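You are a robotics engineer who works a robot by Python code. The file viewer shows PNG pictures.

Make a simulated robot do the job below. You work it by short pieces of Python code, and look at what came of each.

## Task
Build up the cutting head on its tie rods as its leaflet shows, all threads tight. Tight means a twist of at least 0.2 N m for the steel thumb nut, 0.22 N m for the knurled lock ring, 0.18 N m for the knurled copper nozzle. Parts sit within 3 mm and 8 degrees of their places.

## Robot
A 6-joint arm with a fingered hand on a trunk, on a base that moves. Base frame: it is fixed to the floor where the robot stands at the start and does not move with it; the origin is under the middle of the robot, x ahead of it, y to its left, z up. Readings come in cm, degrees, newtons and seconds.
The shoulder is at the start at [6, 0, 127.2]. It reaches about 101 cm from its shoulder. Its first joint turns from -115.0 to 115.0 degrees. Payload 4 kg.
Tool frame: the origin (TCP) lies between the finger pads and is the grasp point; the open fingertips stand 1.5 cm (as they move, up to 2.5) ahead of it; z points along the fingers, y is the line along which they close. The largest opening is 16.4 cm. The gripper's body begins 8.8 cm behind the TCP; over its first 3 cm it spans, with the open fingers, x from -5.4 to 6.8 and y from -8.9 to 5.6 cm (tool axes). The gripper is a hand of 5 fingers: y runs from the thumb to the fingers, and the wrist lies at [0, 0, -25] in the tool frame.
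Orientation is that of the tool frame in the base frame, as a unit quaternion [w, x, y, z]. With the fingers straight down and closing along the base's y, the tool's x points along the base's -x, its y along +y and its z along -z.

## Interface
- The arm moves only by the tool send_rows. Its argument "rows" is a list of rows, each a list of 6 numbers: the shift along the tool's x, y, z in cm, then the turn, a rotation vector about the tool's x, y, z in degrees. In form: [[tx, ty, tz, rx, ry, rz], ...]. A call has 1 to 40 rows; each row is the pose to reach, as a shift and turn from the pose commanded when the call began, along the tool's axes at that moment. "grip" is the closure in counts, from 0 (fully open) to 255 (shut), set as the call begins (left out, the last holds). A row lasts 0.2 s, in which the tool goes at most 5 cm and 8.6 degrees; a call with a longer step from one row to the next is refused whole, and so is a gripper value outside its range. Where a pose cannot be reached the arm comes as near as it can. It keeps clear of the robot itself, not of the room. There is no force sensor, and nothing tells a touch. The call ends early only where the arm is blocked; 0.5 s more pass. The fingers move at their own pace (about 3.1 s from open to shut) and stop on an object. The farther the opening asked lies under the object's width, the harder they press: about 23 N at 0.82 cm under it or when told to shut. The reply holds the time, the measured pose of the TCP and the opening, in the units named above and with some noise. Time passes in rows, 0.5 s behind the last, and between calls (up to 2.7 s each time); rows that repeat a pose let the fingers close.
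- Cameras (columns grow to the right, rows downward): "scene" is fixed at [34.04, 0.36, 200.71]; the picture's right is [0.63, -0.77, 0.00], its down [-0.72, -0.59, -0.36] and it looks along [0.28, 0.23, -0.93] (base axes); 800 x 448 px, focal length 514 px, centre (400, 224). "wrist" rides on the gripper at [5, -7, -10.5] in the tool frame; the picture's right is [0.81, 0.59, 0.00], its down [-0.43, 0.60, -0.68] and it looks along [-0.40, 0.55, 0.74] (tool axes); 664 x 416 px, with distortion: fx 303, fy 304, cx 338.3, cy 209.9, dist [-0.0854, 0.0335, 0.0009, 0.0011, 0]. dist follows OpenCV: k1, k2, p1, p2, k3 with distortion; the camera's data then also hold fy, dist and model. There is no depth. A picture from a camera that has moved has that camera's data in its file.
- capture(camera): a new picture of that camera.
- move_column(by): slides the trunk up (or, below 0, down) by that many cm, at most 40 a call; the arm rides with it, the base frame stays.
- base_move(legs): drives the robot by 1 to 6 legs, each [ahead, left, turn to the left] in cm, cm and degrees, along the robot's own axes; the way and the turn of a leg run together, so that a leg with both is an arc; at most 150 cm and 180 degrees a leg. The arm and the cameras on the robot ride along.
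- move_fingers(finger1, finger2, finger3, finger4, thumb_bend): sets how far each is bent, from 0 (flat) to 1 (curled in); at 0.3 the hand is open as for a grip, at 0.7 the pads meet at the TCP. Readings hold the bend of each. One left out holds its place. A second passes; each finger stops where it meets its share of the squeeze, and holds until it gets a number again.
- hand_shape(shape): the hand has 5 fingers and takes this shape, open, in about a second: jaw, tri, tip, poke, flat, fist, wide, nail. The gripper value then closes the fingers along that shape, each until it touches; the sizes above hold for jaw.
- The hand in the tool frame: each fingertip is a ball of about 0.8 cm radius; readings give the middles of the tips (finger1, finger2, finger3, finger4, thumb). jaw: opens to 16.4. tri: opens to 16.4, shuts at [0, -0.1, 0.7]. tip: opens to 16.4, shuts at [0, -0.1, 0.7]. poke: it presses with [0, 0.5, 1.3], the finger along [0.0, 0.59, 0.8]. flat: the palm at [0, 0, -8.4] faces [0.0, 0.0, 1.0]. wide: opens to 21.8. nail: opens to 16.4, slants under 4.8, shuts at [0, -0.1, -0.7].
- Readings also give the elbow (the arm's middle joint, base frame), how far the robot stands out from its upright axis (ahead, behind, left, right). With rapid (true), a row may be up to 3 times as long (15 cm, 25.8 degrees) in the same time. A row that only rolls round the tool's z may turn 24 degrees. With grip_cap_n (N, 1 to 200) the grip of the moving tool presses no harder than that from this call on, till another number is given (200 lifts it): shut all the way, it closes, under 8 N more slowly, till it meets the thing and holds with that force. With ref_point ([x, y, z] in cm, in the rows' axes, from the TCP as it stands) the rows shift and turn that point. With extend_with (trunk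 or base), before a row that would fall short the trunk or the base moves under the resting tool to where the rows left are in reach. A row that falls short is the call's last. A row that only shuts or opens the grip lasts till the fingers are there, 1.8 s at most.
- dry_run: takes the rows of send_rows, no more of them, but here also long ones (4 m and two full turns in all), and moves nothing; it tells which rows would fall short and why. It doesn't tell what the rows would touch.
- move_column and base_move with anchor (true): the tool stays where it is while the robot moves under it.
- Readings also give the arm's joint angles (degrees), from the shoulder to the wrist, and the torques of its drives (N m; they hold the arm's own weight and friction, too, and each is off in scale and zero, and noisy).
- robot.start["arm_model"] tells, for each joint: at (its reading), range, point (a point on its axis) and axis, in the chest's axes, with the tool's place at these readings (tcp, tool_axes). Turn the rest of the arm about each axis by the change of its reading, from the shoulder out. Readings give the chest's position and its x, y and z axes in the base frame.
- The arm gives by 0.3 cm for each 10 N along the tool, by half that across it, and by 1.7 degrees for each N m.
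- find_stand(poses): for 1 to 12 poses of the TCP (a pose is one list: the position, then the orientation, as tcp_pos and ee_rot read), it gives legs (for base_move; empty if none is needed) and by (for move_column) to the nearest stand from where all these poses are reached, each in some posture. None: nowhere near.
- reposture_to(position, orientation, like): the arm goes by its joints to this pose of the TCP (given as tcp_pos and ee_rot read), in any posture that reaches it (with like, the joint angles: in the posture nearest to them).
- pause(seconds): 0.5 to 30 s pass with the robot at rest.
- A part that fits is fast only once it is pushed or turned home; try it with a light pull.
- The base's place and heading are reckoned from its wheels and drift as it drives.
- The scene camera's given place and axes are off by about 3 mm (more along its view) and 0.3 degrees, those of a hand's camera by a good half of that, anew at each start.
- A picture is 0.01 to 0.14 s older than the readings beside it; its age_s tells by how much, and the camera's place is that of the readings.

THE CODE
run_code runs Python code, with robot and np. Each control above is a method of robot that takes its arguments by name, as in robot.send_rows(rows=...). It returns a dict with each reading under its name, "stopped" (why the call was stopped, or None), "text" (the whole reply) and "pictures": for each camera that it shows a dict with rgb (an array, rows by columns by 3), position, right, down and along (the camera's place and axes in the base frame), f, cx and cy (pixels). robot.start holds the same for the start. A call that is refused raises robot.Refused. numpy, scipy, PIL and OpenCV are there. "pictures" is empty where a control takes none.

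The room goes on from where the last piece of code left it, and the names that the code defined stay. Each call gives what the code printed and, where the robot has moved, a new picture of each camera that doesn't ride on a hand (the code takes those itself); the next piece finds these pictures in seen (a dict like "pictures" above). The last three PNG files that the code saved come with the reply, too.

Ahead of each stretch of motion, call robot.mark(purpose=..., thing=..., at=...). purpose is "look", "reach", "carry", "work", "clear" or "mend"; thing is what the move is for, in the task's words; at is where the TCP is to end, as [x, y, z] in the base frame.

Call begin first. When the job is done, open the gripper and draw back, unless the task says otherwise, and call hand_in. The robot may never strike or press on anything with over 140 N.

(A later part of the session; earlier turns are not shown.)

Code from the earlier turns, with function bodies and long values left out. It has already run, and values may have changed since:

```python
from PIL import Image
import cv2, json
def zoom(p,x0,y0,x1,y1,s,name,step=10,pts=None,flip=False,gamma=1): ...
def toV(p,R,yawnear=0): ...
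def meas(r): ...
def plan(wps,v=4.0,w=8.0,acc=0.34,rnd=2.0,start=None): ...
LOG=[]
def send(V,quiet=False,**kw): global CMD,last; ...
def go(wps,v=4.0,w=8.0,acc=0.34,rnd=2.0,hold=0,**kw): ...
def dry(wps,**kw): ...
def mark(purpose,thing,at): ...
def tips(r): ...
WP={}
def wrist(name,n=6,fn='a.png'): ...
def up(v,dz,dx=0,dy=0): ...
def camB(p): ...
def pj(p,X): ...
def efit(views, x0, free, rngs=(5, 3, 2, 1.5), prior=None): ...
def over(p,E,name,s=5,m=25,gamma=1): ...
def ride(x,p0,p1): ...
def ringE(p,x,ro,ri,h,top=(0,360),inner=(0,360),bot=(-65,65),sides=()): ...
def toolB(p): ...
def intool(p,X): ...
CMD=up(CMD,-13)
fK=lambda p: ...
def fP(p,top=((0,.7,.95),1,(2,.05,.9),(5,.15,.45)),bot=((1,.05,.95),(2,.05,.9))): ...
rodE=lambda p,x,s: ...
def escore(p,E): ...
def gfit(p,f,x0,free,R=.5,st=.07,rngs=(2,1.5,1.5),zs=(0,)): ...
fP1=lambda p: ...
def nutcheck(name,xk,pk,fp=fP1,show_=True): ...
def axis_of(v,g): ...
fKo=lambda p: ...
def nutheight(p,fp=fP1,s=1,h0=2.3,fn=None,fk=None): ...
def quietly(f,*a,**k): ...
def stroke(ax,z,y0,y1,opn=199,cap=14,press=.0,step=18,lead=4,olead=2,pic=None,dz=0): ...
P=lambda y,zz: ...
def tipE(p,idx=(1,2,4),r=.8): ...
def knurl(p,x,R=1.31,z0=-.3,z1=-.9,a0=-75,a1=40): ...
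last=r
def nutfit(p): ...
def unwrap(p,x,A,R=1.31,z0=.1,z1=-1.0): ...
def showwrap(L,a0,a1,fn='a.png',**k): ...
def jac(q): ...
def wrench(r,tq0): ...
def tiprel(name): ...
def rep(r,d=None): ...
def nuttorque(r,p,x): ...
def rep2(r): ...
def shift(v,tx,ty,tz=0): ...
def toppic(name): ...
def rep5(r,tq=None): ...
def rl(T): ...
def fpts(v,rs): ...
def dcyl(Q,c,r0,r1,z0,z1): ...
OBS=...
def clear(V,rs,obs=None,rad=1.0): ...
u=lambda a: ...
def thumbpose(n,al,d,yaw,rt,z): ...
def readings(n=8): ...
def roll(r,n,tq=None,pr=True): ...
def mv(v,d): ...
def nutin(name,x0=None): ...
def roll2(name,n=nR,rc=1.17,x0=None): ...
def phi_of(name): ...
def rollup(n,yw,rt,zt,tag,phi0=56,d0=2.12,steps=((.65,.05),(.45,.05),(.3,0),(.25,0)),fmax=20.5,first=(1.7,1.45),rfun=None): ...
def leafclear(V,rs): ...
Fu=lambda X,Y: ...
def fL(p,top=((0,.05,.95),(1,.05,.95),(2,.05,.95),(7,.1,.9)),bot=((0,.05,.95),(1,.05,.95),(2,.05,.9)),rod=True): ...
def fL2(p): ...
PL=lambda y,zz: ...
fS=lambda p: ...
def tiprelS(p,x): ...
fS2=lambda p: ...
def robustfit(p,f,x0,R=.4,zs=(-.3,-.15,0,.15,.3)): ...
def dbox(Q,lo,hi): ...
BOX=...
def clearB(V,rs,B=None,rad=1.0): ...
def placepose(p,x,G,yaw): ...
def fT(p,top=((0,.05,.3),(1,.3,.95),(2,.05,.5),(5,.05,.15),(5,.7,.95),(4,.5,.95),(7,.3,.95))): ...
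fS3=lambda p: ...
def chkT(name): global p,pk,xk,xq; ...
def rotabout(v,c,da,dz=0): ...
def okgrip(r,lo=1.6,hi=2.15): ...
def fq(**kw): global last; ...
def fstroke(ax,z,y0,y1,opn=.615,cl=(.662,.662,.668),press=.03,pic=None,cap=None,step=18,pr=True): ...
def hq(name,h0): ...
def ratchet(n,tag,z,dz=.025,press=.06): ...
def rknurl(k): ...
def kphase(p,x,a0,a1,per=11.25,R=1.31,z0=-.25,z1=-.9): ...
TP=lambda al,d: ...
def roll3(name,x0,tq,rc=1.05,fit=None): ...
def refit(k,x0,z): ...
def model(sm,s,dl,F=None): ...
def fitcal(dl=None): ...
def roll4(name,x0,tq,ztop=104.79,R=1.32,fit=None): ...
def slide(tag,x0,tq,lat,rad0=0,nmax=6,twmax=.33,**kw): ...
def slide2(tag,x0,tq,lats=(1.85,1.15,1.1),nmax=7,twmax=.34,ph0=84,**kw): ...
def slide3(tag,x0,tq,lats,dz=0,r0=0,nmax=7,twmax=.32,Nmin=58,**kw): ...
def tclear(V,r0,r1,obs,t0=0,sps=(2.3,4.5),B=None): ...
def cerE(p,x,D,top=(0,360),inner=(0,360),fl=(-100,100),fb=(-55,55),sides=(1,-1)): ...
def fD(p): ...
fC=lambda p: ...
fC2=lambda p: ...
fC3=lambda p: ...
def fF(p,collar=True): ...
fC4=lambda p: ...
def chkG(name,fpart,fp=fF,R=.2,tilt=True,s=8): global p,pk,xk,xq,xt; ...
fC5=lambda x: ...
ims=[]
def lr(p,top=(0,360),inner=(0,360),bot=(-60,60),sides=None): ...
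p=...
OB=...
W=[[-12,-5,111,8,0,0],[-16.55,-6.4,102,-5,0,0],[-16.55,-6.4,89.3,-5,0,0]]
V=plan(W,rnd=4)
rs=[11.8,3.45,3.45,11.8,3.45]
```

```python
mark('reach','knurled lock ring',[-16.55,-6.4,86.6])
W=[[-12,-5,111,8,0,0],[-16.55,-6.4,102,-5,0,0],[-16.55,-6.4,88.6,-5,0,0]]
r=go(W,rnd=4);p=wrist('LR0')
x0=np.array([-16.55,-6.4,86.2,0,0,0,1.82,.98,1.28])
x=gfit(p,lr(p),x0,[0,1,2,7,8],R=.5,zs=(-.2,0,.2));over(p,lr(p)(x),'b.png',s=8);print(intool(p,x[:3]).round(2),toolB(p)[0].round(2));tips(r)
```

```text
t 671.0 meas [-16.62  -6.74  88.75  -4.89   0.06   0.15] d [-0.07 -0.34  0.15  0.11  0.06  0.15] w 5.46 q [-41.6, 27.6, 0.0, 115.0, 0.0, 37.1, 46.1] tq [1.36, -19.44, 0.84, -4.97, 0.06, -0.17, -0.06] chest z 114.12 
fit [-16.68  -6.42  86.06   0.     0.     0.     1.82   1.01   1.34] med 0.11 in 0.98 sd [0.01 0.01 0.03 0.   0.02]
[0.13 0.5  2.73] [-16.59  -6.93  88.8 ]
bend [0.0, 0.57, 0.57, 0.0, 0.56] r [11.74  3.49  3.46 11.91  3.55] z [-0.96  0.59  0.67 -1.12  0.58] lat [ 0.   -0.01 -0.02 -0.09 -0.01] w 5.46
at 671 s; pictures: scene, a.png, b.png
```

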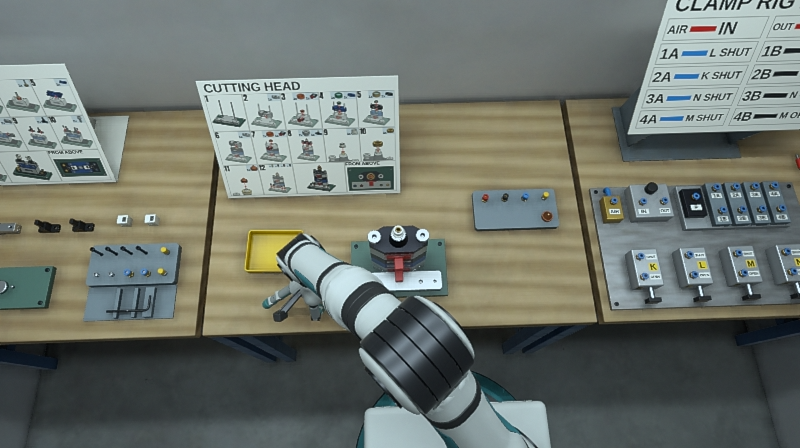

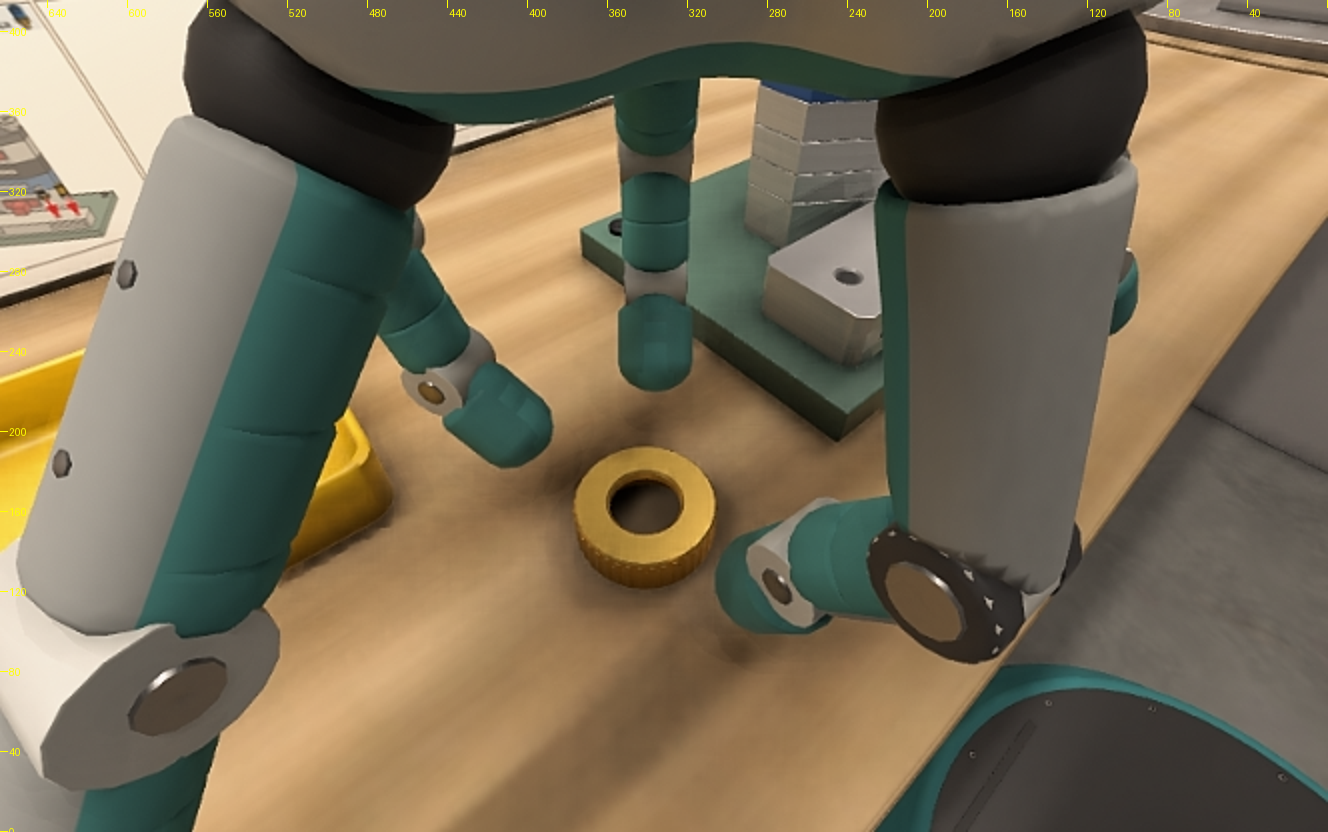

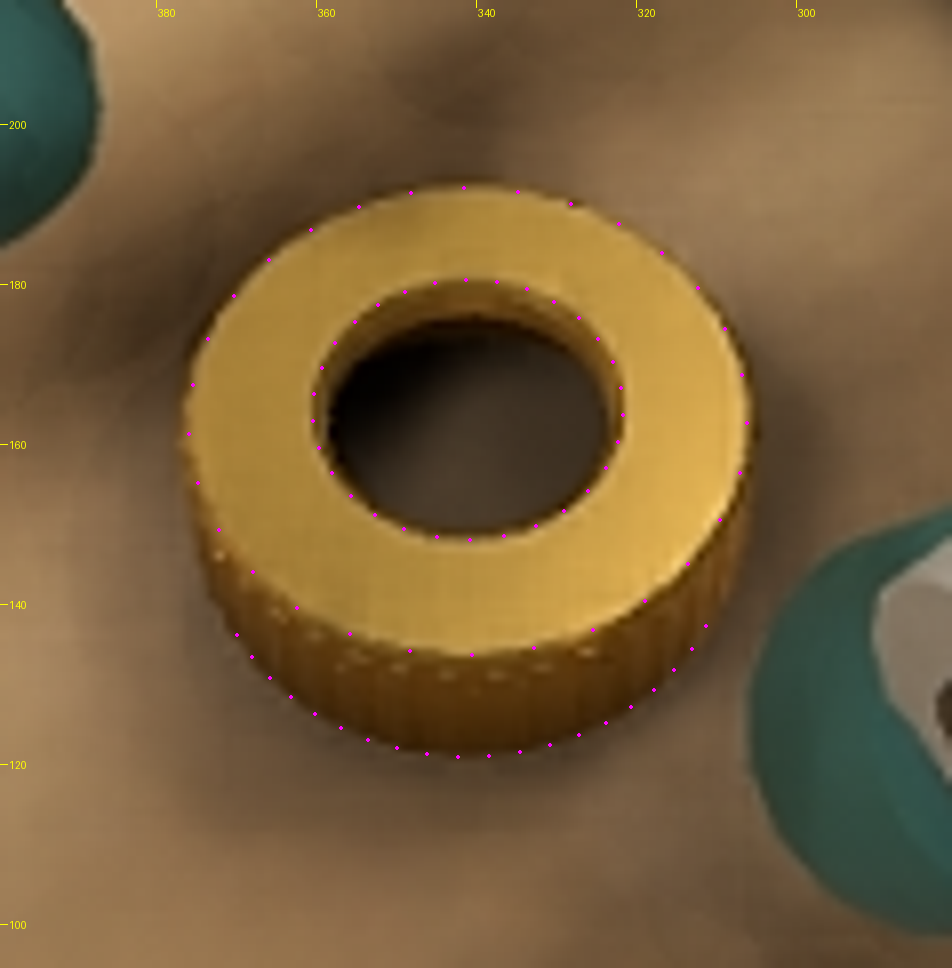

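```python
tq0=np.array(last['joint torques'])
g=np.array([-16.62,-6.05,86.48,-5,0,0])
r=go([up(g,1.0),g],v=1.5,rnd=.5);print(wrench(r,tq0).round(2))
p=wrist('LR1');x=gfit(p,lr(p,bot=(-50,40)),np.r_[x[:6],1.81,1.0,1.32],[0,1,2],R=.4,zs=(-.2,0,.2));over(p,lr(p)(x),'b.png',s=8);print(intool(p,x[:3]).round(2),toolB(p)[0].round(2));tips(r)
```

```text
t 672.2 meas [-16.69  -6.09  86.72  -4.89   0.06   0.15] d [-0.07 -0.04  0.24  0.11  0.06  0.15] w 5.46 q [-41.1, 30.7, 0.0, 114.1, 0.0, 34.9, 45.7] tq [1.33, -19.97, 0.85, -5.01, 0.01, -0.18, -0.04] chest z 114.12 
[-0.15  0.13 -0.61  0.01]
fit [-16.76  -6.42  86.09   0.     0.     0.     1.81   1.     1.32] med 0.13 in 0.96 sd [0.01 0.01 0.01]
[ 0.14 -0.04  0.46] [-16.62  -6.39  86.55]
bend [0.0, 0.57, 0.57, 0.0, 0.56] r [11.74  3.49  3.46 11.91  3.55] z [-0.96  0.59  0.67 -1.12  0.58] lat [ 0.   -0.01 -0.02 -0.09 -0.01] w 5.46
at 672 s; pictures: scene, a.png, b.png
```

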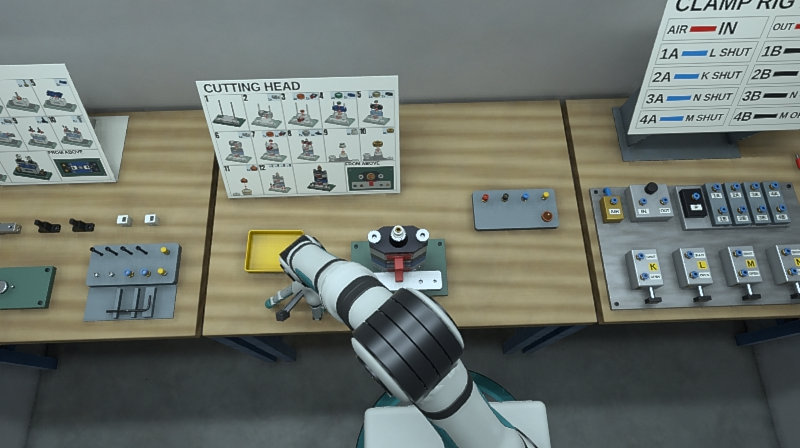

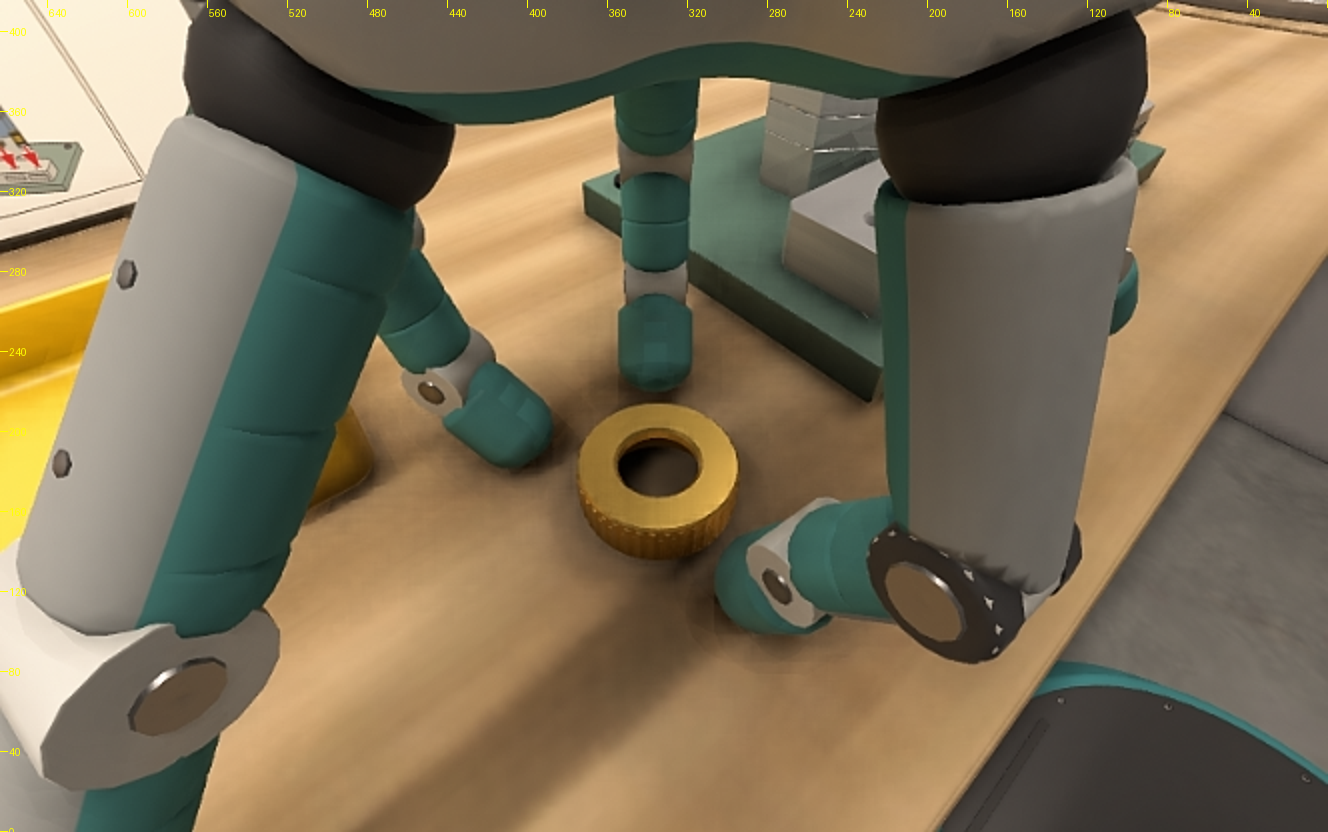

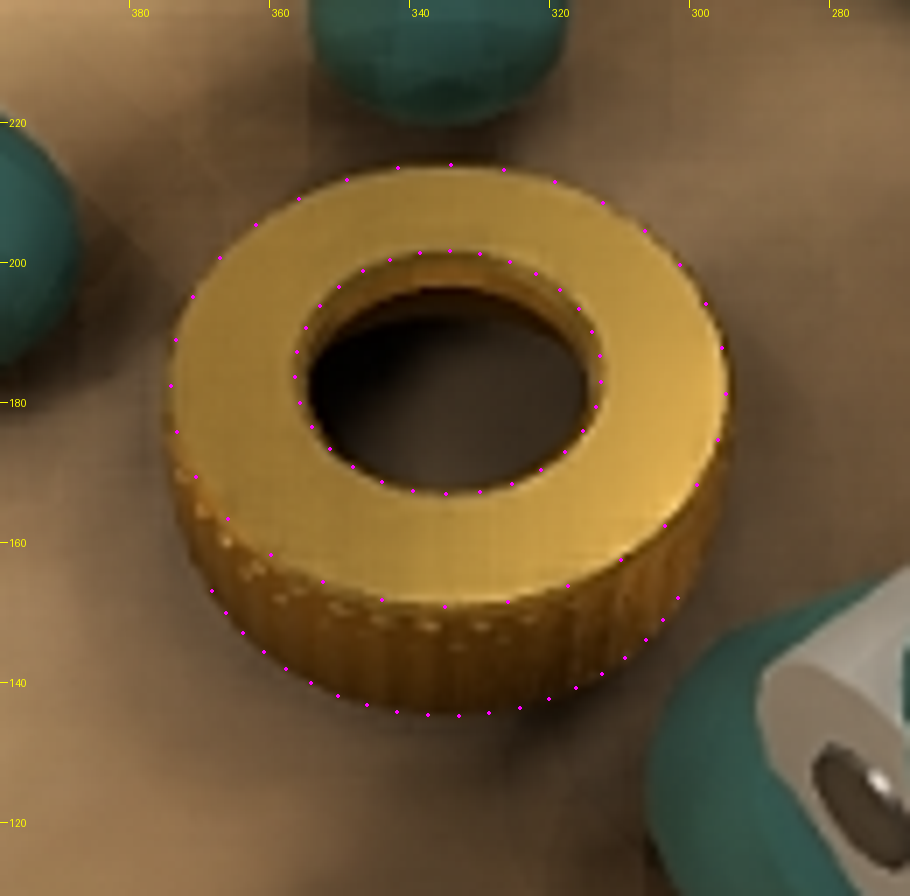

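```python
g=np.array([-16.72,-6.15,86.33,-5,0,0])
V=[CMD+(g-CMD)*t for t in np.linspace(.15,1,6)]
r=send(V,grip=255,grip_cap_n=8);print(wrench(r,tq0).round(2));tips(r)
p=wrist('LR2');x=gfit(p,lr(p,bot=(-50,20)),x,[0,1,2],R=.4,zs=(-.2,0,.2));xt=efit([(p,lr(p,bot=(-50,20)))],x,[0,1,2,4,5],rngs=(2,1.5));over(p,lr(p)(x),'b.png',s=8);print(intool(p,x[:3]).round(2),toolB(p)[0].round(2))
```

```text
t 674.7 meas [-16.75  -6.18  86.63  -4.89   0.21   0.09] d [-0.03 -0.03  0.3   0.11  0.21  0.09] w 3.38 q [-41.4, 30.8, 0.0, 114.1, 0.0, 34.7, 45.9] tq [0.72, -19.0, 0.72, -3.81, 0.19, 0.08, 0.01] chest z 114.13 
[-0.12 -1.47  1.24  0.06]
bend [0.26, 0.62, 0.63, 0.25, 0.61] r [9.57 2.48 2.26 9.76 2.45] z [0.37 0.7  0.61 0.42 0.58] lat [ 0.05 -0.04  0.04  0.01 -0.07] w 3.38
fit [-16.85  -6.28  86.14   0.     0.     0.     1.81   1.     1.32] med 0.14 in 0.92 sd [0.01 0.01 0.02]
fit [-16.85  -6.27  86.14   0.    -0.22  -0.38   1.81   1.     1.32] med 0.14 in 0.94 sd [0.01 0.01 0.02 0.31 0.31]
[0.16 0.08 0.43] [-16.7   -6.37  86.56]
at 675 s; pictures: scene, a.png, b.png
```

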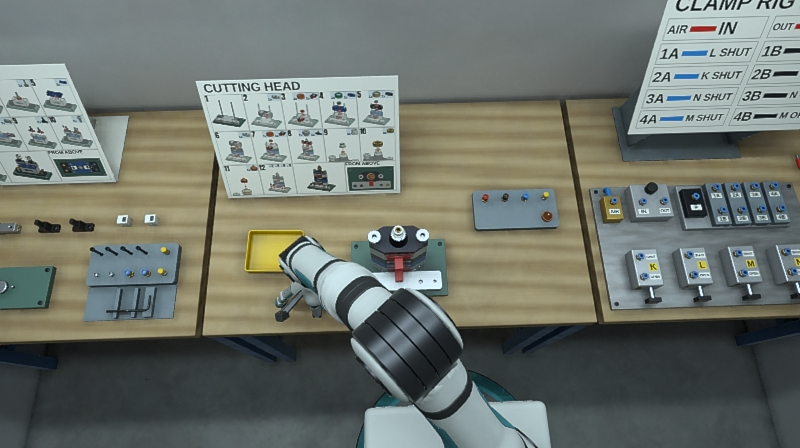

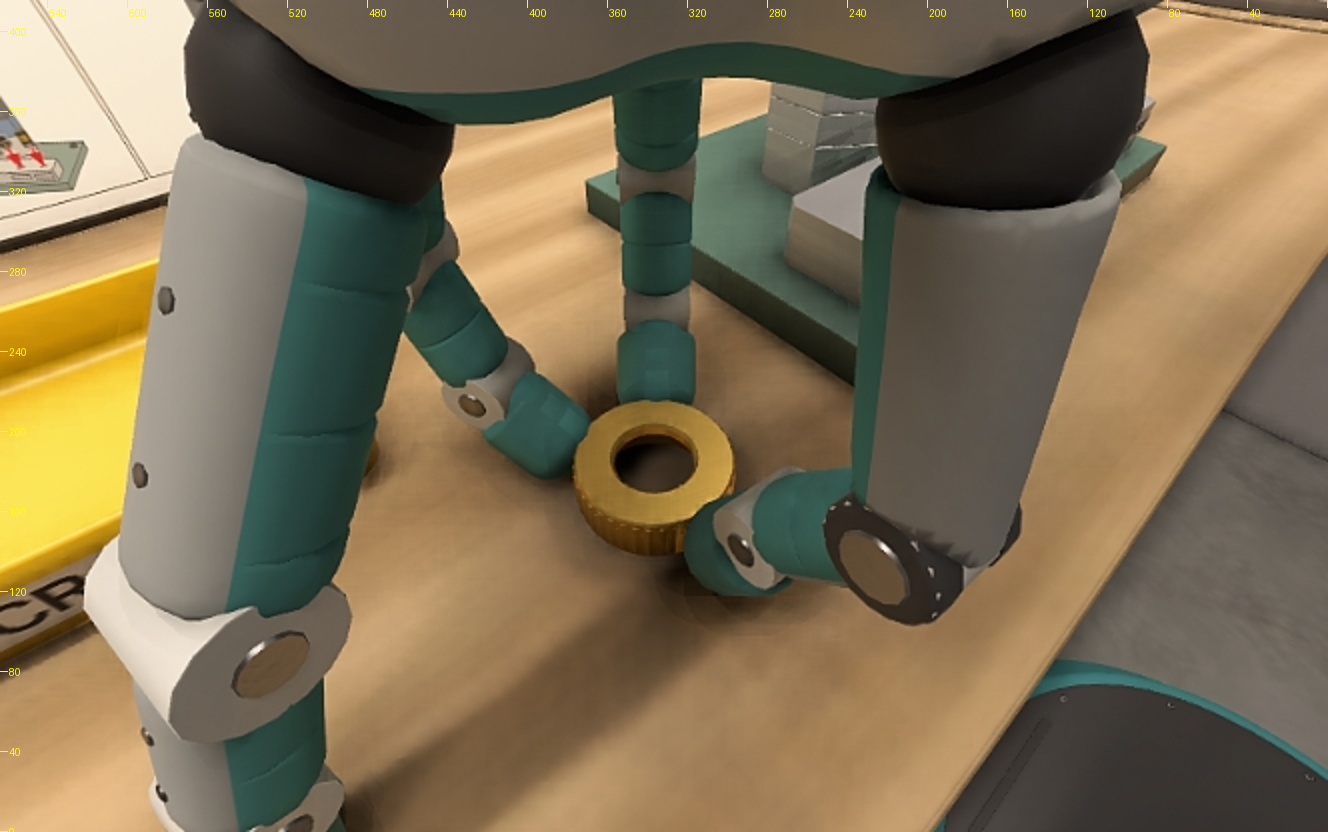

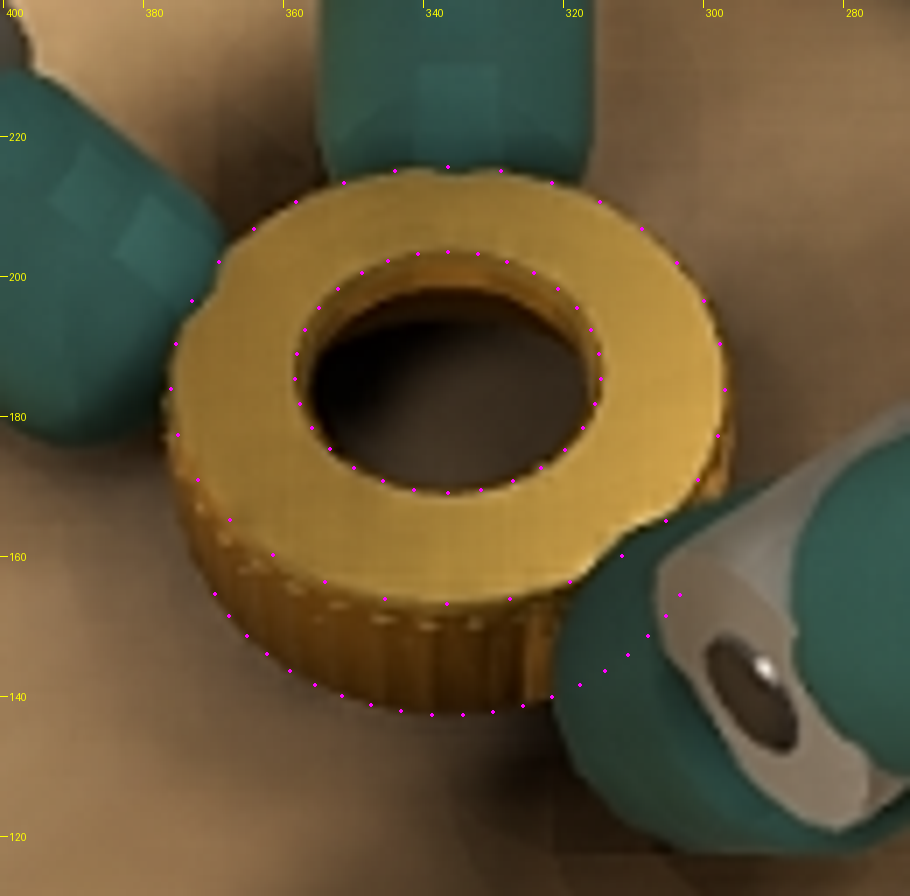

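```python
mark('carry','knurled lock ring',[0.8,0,108.5])
r=send([up(CMD,d) for d in (.3,.8,1.4,1.8)]);tips(r);print(wrench(r,tq0).round(2))
pk=WP['LR2'];xk=x.copy()
def lrk(p): return lambda x: ringE(p,x,1.81,1.0,1.32,bot=(-50,20))
p=wrist('LR3');xk=ride(xk[:6],pk,p);xk=gfit(p,lrk(p),xk,[0,1,2],R=.3,zs=(-.4,-.2,0,.2));xt=efit([(p,lrk(p))],xk,[0,1,2,4,5],rngs=(2,1.5));over(p,lrk(p)(xk),'b.png',s=8);print(intool(p,xk[:3]).round(2),toolB(p)[0].round(2));pk=p
```

```text
t 676.0 meas [-16.84  -6.15  88.22  -4.74   0.11   0.04] d [-0.12 -0.    0.09  0.26  0.11  0.04] w 3.28 q [-41.4, 28.7, 0.0, 114.1, 0.0, 36.9, 45.9] tq [1.31, -19.83, 0.91, -5.16, 0.11, -0.08, -0.01] chest z 114.12 
bend [0.27, 0.62, 0.63, 0.26, 0.62] r [9.38 2.4  2.22 9.49 2.55] z [0.51 0.69 0.6  0.51 0.69] lat [ 0.05  0.06 -0.15  0.02  0.02] w 3.28
[-0.15 -0.33 -1.21  0.05]
fit [-16.94  -6.33  87.8   -0.04  -0.22  -0.02] med 0.21 in 0.92 sd [0.01 0.01 0.02]
fit [-16.93  -6.32  87.76  -0.04   0.95  -0.8 ] med 0.18 in 0.96 sd [0.01 0.01 0.02 0.36 0.36]
[0.21 0.03 0.47] [-16.74  -6.38  88.27]
at 676 s; pictures: scene, a.png, b.png
```

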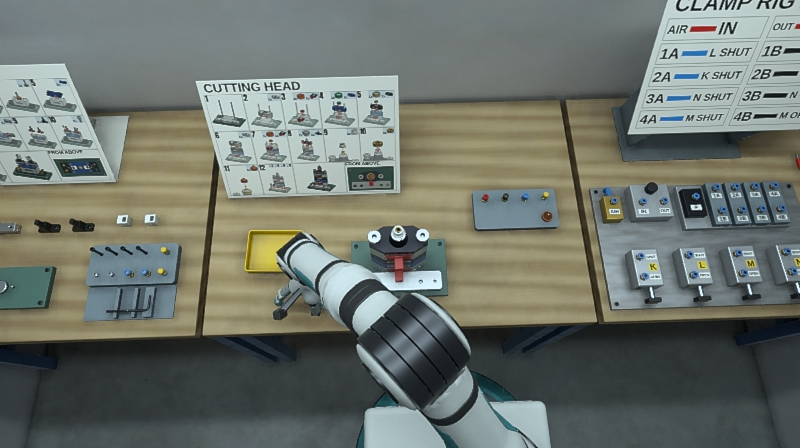

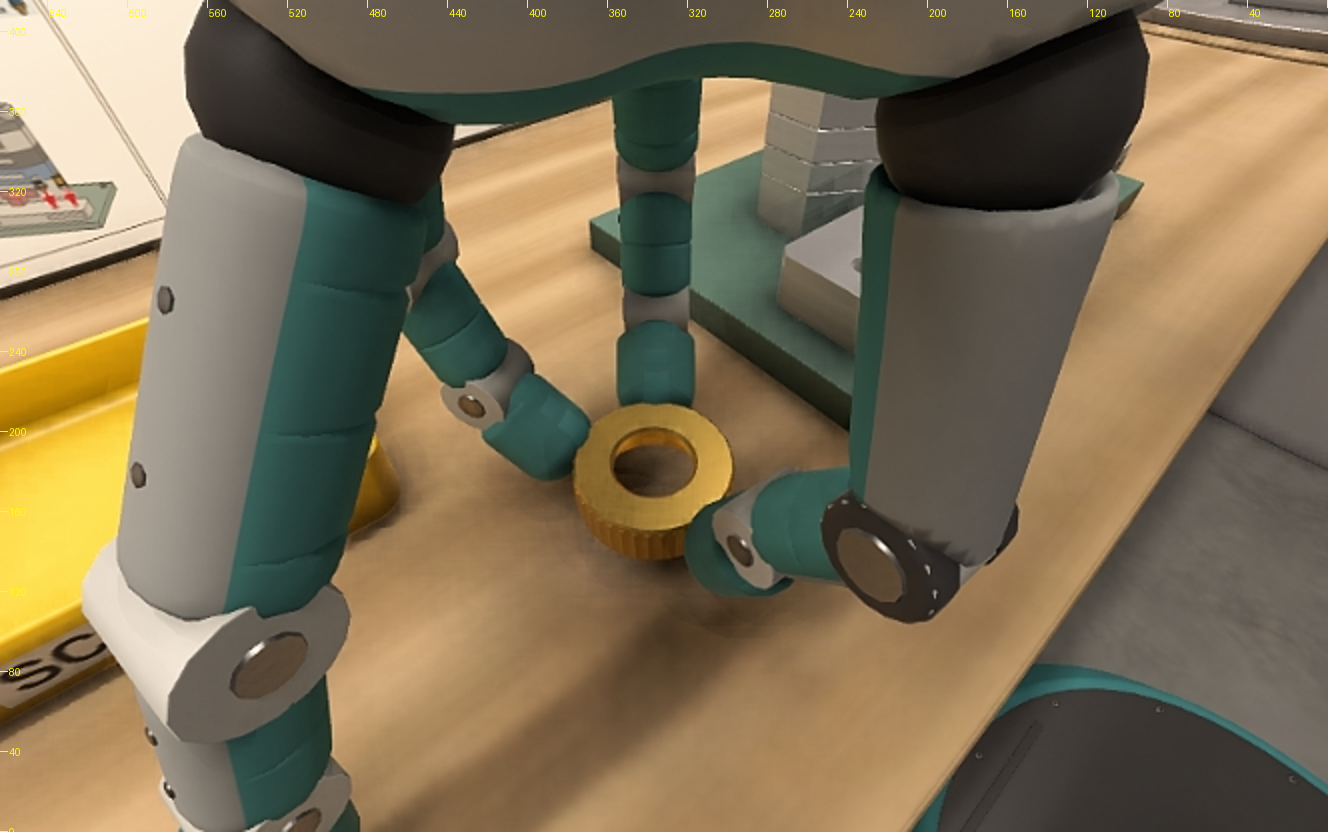

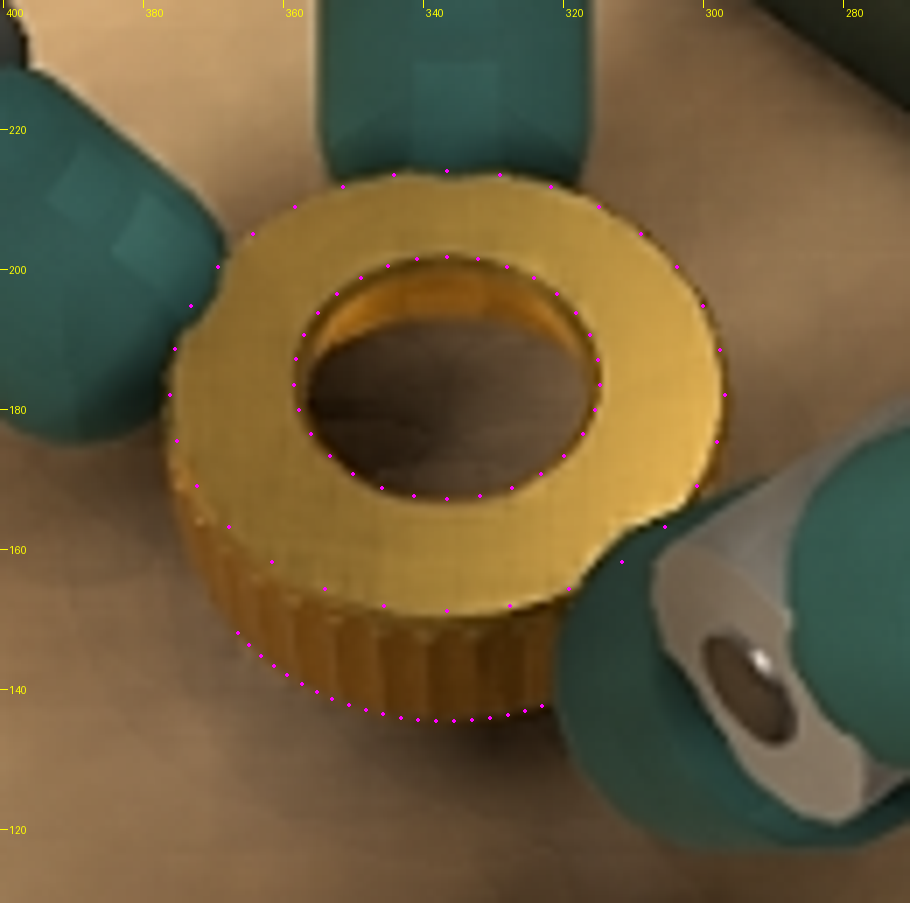

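```python
def inhand(name,s=8):
    global pk,xk,p,xt
    p=wrist(name,fn=None);xk=ride(xk[:6],pk,p);xk=quietly(gfit,p,lrk(p),xk,[0,1,2],R=.3,zs=(-.4,-.2,0,.2));xt=efit([(p,lrk(p))],xk,[0,1,2,4,5],rngs=(2,1.5));over(p,lrk(p)(xk),'b.png',s=s);print('tool',intool(p,xk[:3]).round(3),intool(p,xt[:3]).round(3));pk=p
print(intool(pk,xk[:3]).round(3))
last=robot.pause(seconds=1.5);inhand('LR4');tips(last);print(last['clock'])
a=WP['LR3']['rgb'].astype(float);b_=WP['LR4']['rgb'].astype(float)
sh,_=cv2.phaseCorrelate(a[160:210,310:365].mean(-1),b_[160:210,310:365].mean(-1));print(sh)
```

```text
[0.206 0.029 0.468]
fit [-16.94  -6.32  87.8   -0.04  -0.22  -0.02] med 0.2 in 0.91 sd [0.01 0.01 0.02]
fit [-16.93  -6.3   87.76  -0.04   0.98  -0.88] med 0.18 in 0.94 sd [0.01 0.01 0.02 0.36 0.37]
tool [0.203 0.034 0.473] [0.194 0.051 0.516]
bend [0.27, 0.62, 0.63, 0.27, 0.62] r [9.38 2.46 2.22 9.33 2.55] z [0.51 0.74 0.6  0.46 0.69] lat [ 0.05 -0.03 -0.15 -0.06  0.02] w 3.24
677.5
(0.036596363298343704, 0.052592886114798176)
at 677 s; pictures: scene, b.png
```

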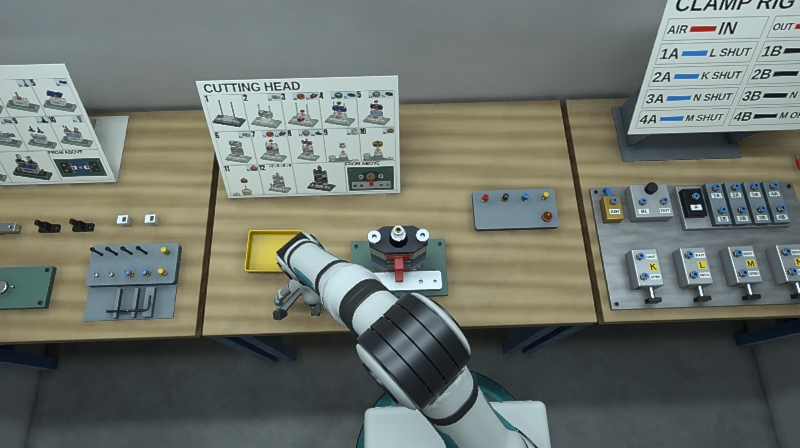

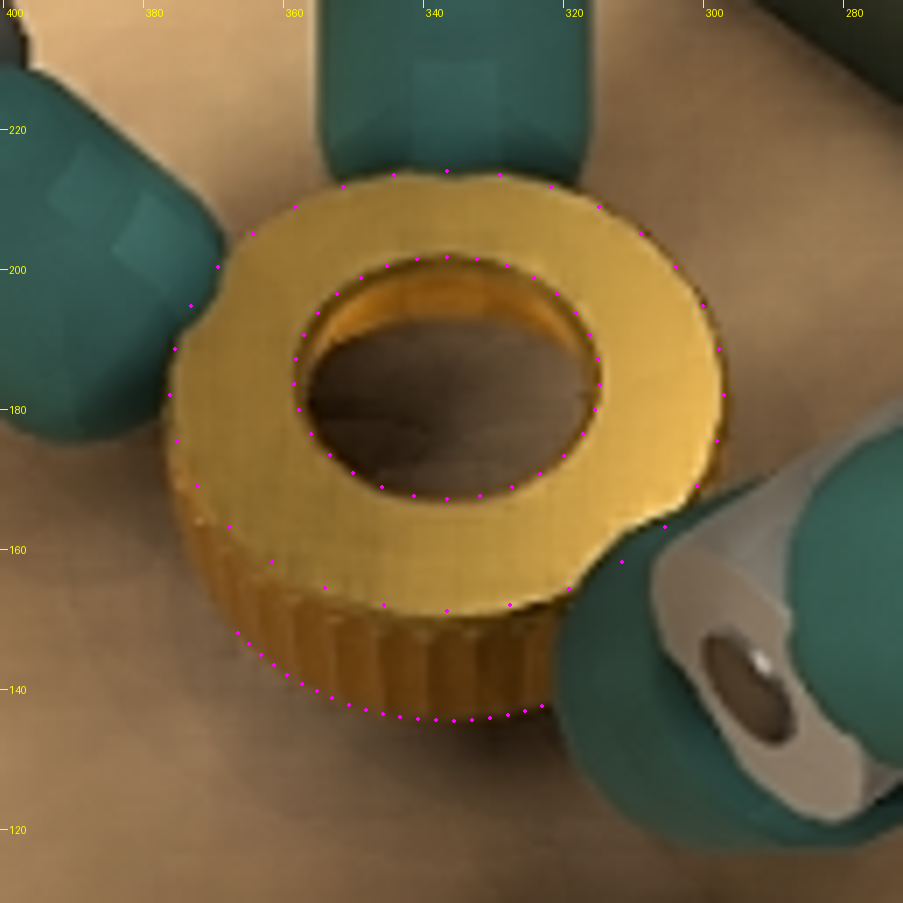

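```python
W=[[-16.7,-6.15,104,-3,0,0],[-9,-3.3,111.6,15,0,0],[0.9,0.15,111.4,33,0,0],[0.9,0.15,110.4,33,0,0]]
V=plan(W,v=3.2,w=7,acc=.2,rnd=3);rs=[9.3,2.4,2.4,9.3,2.4];print(len(V),clear(V,rs,OB),clearB(V[3:],rs))
print(V.round(1)[:,[0,2]].tolist())
r=send(V);tips(r);tqA=np.array(r['joint torques'])
chkG('LR5',lrk);zoom(p,0,0,664,416,2,'a.png',step=40,flip=True)
```

```text
16 {'cone': [7.44, 2.87, 2.93, 4.02, 2.86], 'cer': [7.16, 0.91, 1.11, 2.11, 0.88], 'nutR': [11.39, 6.52, 5.3, 5.02, 4.56], 'nutL': [6.61, 4.09, 4.96, 4.78, 5.57]} {'stackA': [7.4, 5.8, 5.8, 4.8, 5.8], 'stackB': [7.5, 5.8, 5.8, 5.3, 5.8], 'stackC': [8.0, 5.8, 6.0, 5.9, 5.8], 'handle': [9.3, 8.8, 9.5, 6.5, 8.1], 'manifold': [16.5, 9.3, 7.0, 4.9, 8.5], 'tray': [8.7, 6.8, 8.3, 15.8, 9.6], 'table': [7.5, 7.5, 7.5, 7.5, 7.5], 'lplate': [23.7, 30.3, 34.2, 40.1, 32.5], 'fix': [16.0, 9.5, 7.7, 6.6, 8.8]}
[[-16.7, 88.7], [-16.7, 90.0], [-16.7, 91.8], [-16.7, 94.3], [-16.7, 97.4], [-16.7, 100.5], [-16.3, 103.6], [-14.6, 106.1], [-12.5, 108.2], [-10.3, 110.2], [-7.6, 111.4], [-4.7, 111.5], [-2.4, 111.5], [-0.7, 111.2], [0.4, 110.7], [0.9, 110.4]]
t 681.0 meas [  1.01  -0.   110.48  33.09   0.25   0.06] d [ 0.11 -0.15  0.08  0.09  0.25  0.06] w 3.36 q [-18.3, 3.8, 0.0, 111.2, 0.2, 64.8, -15.1] tq [1.06, -13.76, 0.71, -7.35, -0.01, 0.03, -0.02] chest z 114.27 
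bend [0.26, 0.62, 0.63, 0.27, 0.61] r [9.45 2.38 2.4  9.44 2.55] z [0.43 0.57 0.6  0.49 0.69] lat [-0.07  0.04  0.06 -0.06  0.02] w 3.36
fit [  0.7   -0.14 102.96  -0.48   0.     0.  ] med 0.26 in 0.89 sd [0.01 0.01 0.02 0.08]
fit [  0.87  -0.25 110.22  37.88  -0.07  -0.06] med 0.17 in 0.81 sd [0.   0.01 0.02]
fit [  0.88  -0.24 110.22  37.88   0.44   0.49] med 0.14 in 0.84 sd [0.   0.01 0.02 0.29 0.43]
slip [ 0.03 -0.01  0.03  0.    0.    0.  ] tool [0.19 0.01 0.44] rel [[ 0.17 -0.1   7.26]] tilted [[0.18, -0.1, 7.26], [0.16, -0.09, 5.76]]
at 681 s; pictures: scene, b.png, a.png
```

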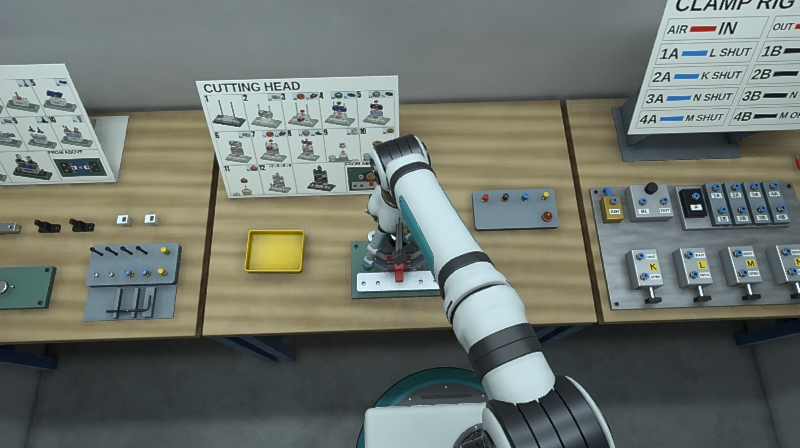

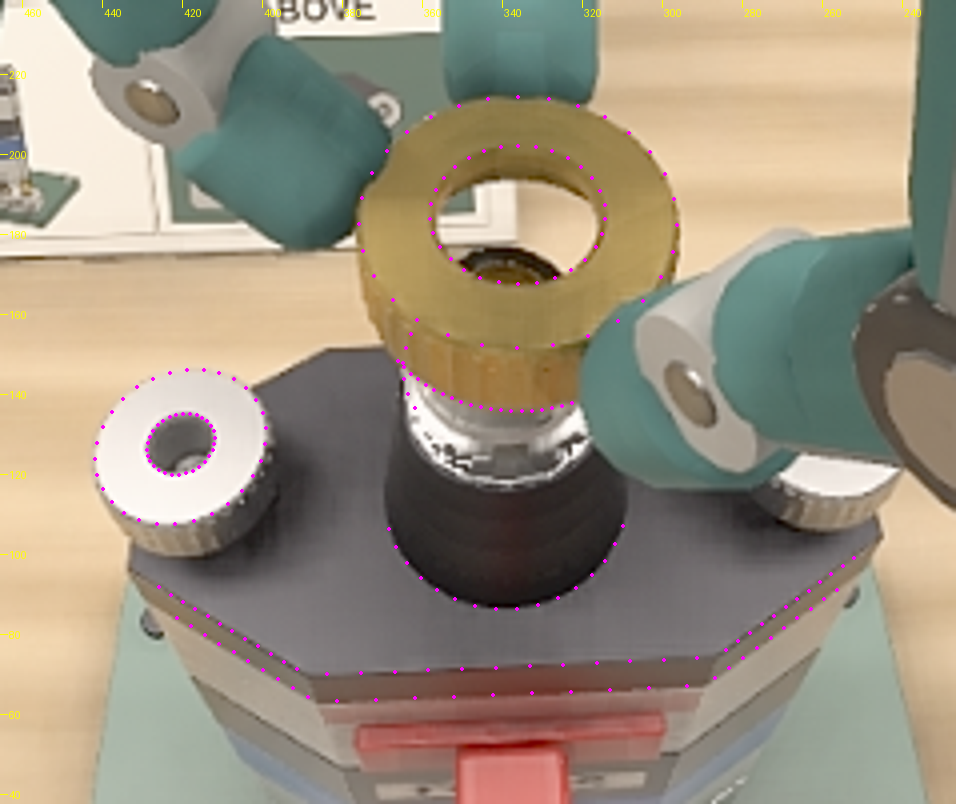

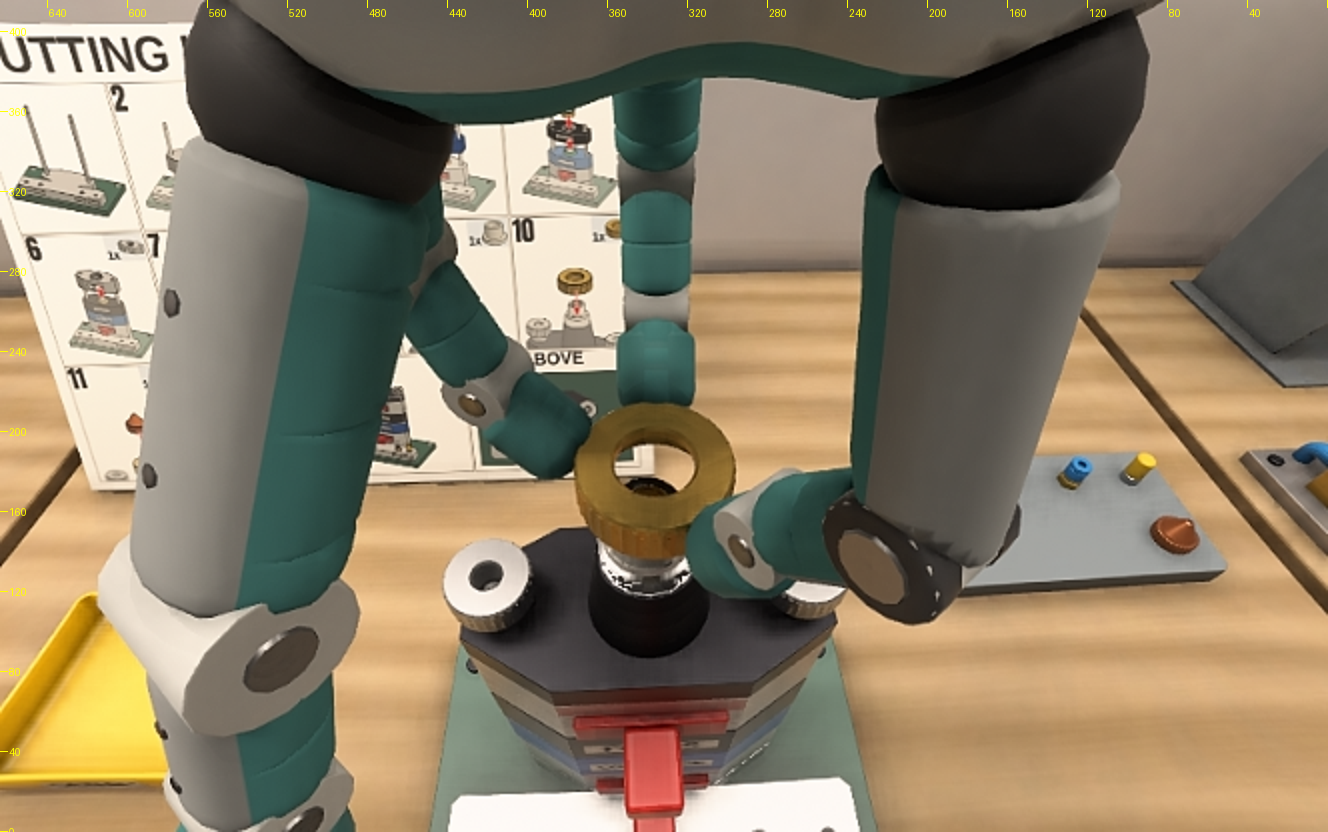

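```python
g=up(CMD,-1.3,-.17,.10);r=send([up(g,1.0),up(g,.4),g]);print(wrench(r,tqA).round(2))
d=chkG('LR6',lrk)
```

```text
t 681.8 meas [  0.78   0.28 109.31  32.97   0.25   0.06] d [ 0.05  0.03  0.21 -0.03  0.25  0.06] w 3.36 q [-18.6, 4.7, 0.0, 111.9, 0.1, 63.1, -14.7] tq [1.5, -14.77, 0.85, -6.86, 0.13, -0.12, -0.07] chest z 114.27 
[ 0.19  0.48  0.71 -0.03]
fit [  0.72   0.07 102.72  -0.62   0.     0.  ] med 0.21 in 0.92 sd [0.01 0.01 0.02 0.07]
fit [  0.63   0.05 108.73  37.77   0.06  -0.01] med 0.18 in 0.82 sd [0.   0.01 0.02]
fit [  0.63   0.06 108.71  37.77   0.72  -0.12] med 0.17 in 0.8 sd [0.01 0.01 0.02 0.32 0.45]
slip [-0.01 -0.01  0.01  0.    0.    0.  ] tool [0.2  0.   0.43] rel [[-0.09 -0.02  6.01]] tilted [[-0.09, -0.01, 5.99], [-0.08, 0.01, 4.49]]
at 682 s; pictures: scene, b.png
```

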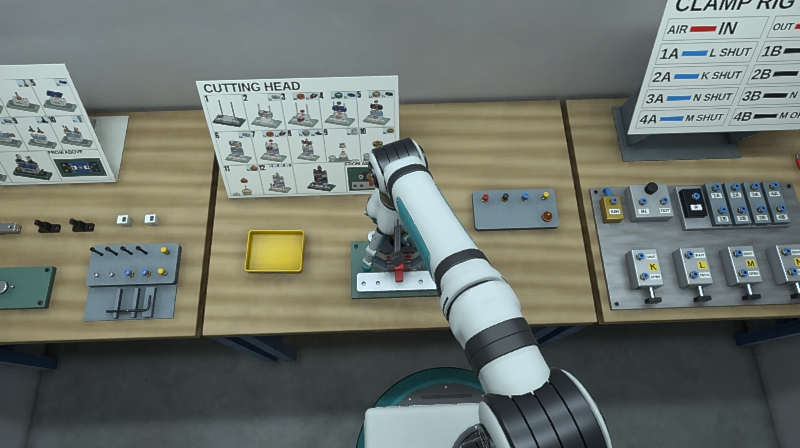

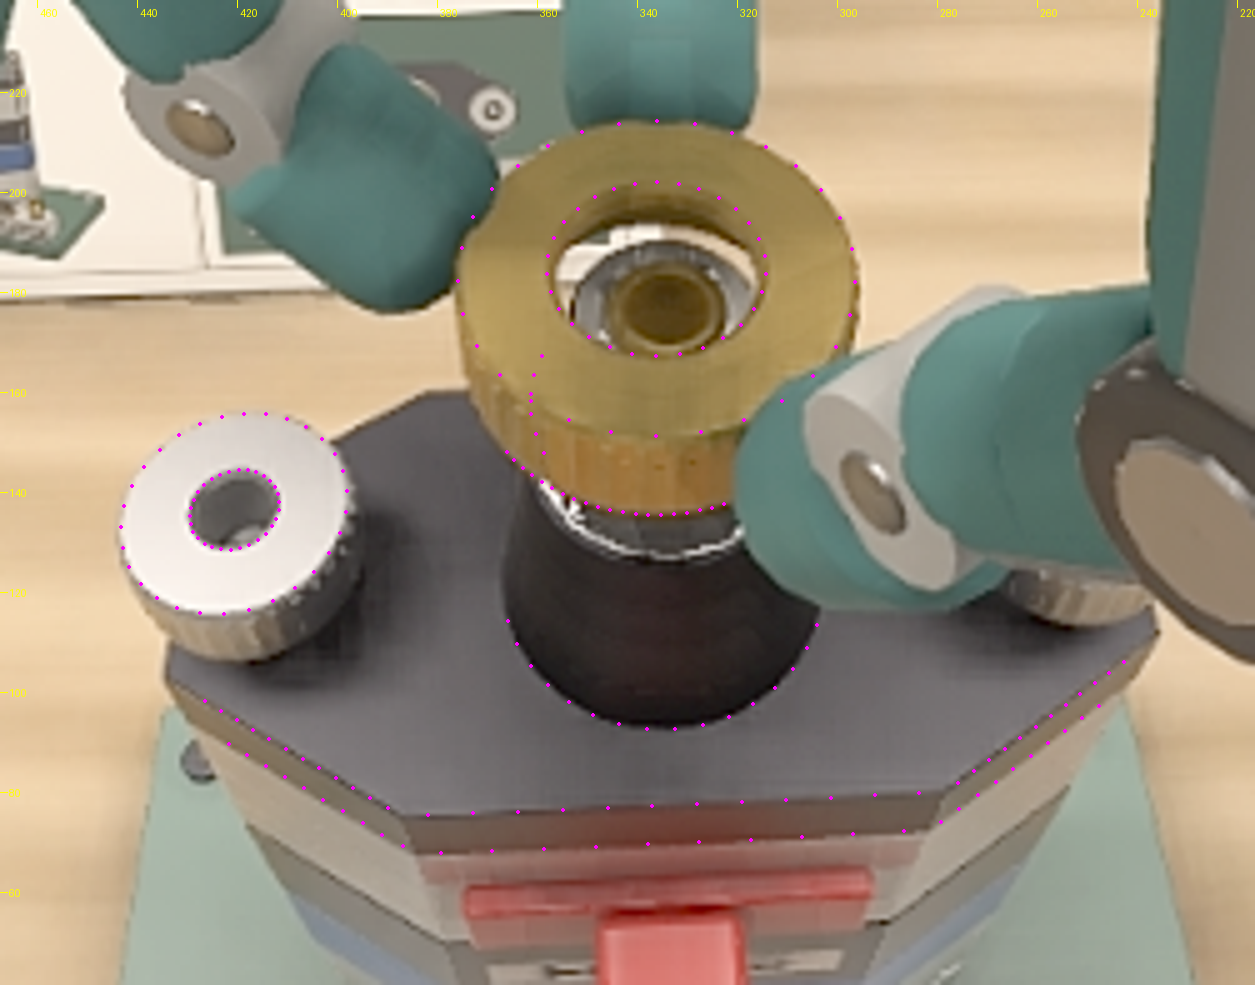

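```python
tqA=np.array(last['joint torques'])
g=up(CMD,-1.0,.07,.01);r=send([up(g,.7),up(g,.4),up(g,.15),g]);print(wrench(r,tqA).round(2));tips(r)
fF0=lambda p:fF(p,False)
d=chkG('LR7',lrk,fp=fF0)
```

```text
t 682.9 meas [  0.81   0.13 108.2   32.97   0.16  -0.01] d [ 0.01 -0.13  0.1  -0.03  0.16 -0.01] w 3.36 q [-18.5, 5.3, 0.0, 112.8, 0.0, 61.6, -14.7] tq [1.31, -14.38, 0.76, -7.28, 0.33, -0.26, -0.06] chest z 114.27 
[ 0.6   0.8  -0.07  0.01]
bend [0.26, 0.62, 0.63, 0.26, 0.61] r [9.45 2.44 2.4  9.59 2.51] z [0.43 0.62 0.6  0.43 0.65] lat [-0.07 -0.03  0.06 -0.04  0.01] w 3.36
fit [  0.77  -0.14 102.83  -0.58   0.     0.  ] med 0.19 in 0.92 sd [0.01 0.01 0.02 0.07]
fit [  0.77  -0.16 107.7   37.76  -0.09  -0.14] med 0.16 in 0.85 sd [0.   0.01 0.02]
fit [  0.77  -0.17 107.71  37.76  -0.63  -0.44] med 0.17 in 0.81 sd [0.   0.01 0.02 0.25 0.4 ]
slip [ 0.01  0.03 -0.05  0.    0.    0.  ] tool [0.17 0.02 0.48] rel [[-0.   -0.03  4.87]] tilted [[-0.0, -0.03, 4.88], [0.01, -0.05, 3.38]]
at 683 s; pictures: scene, b.png
```

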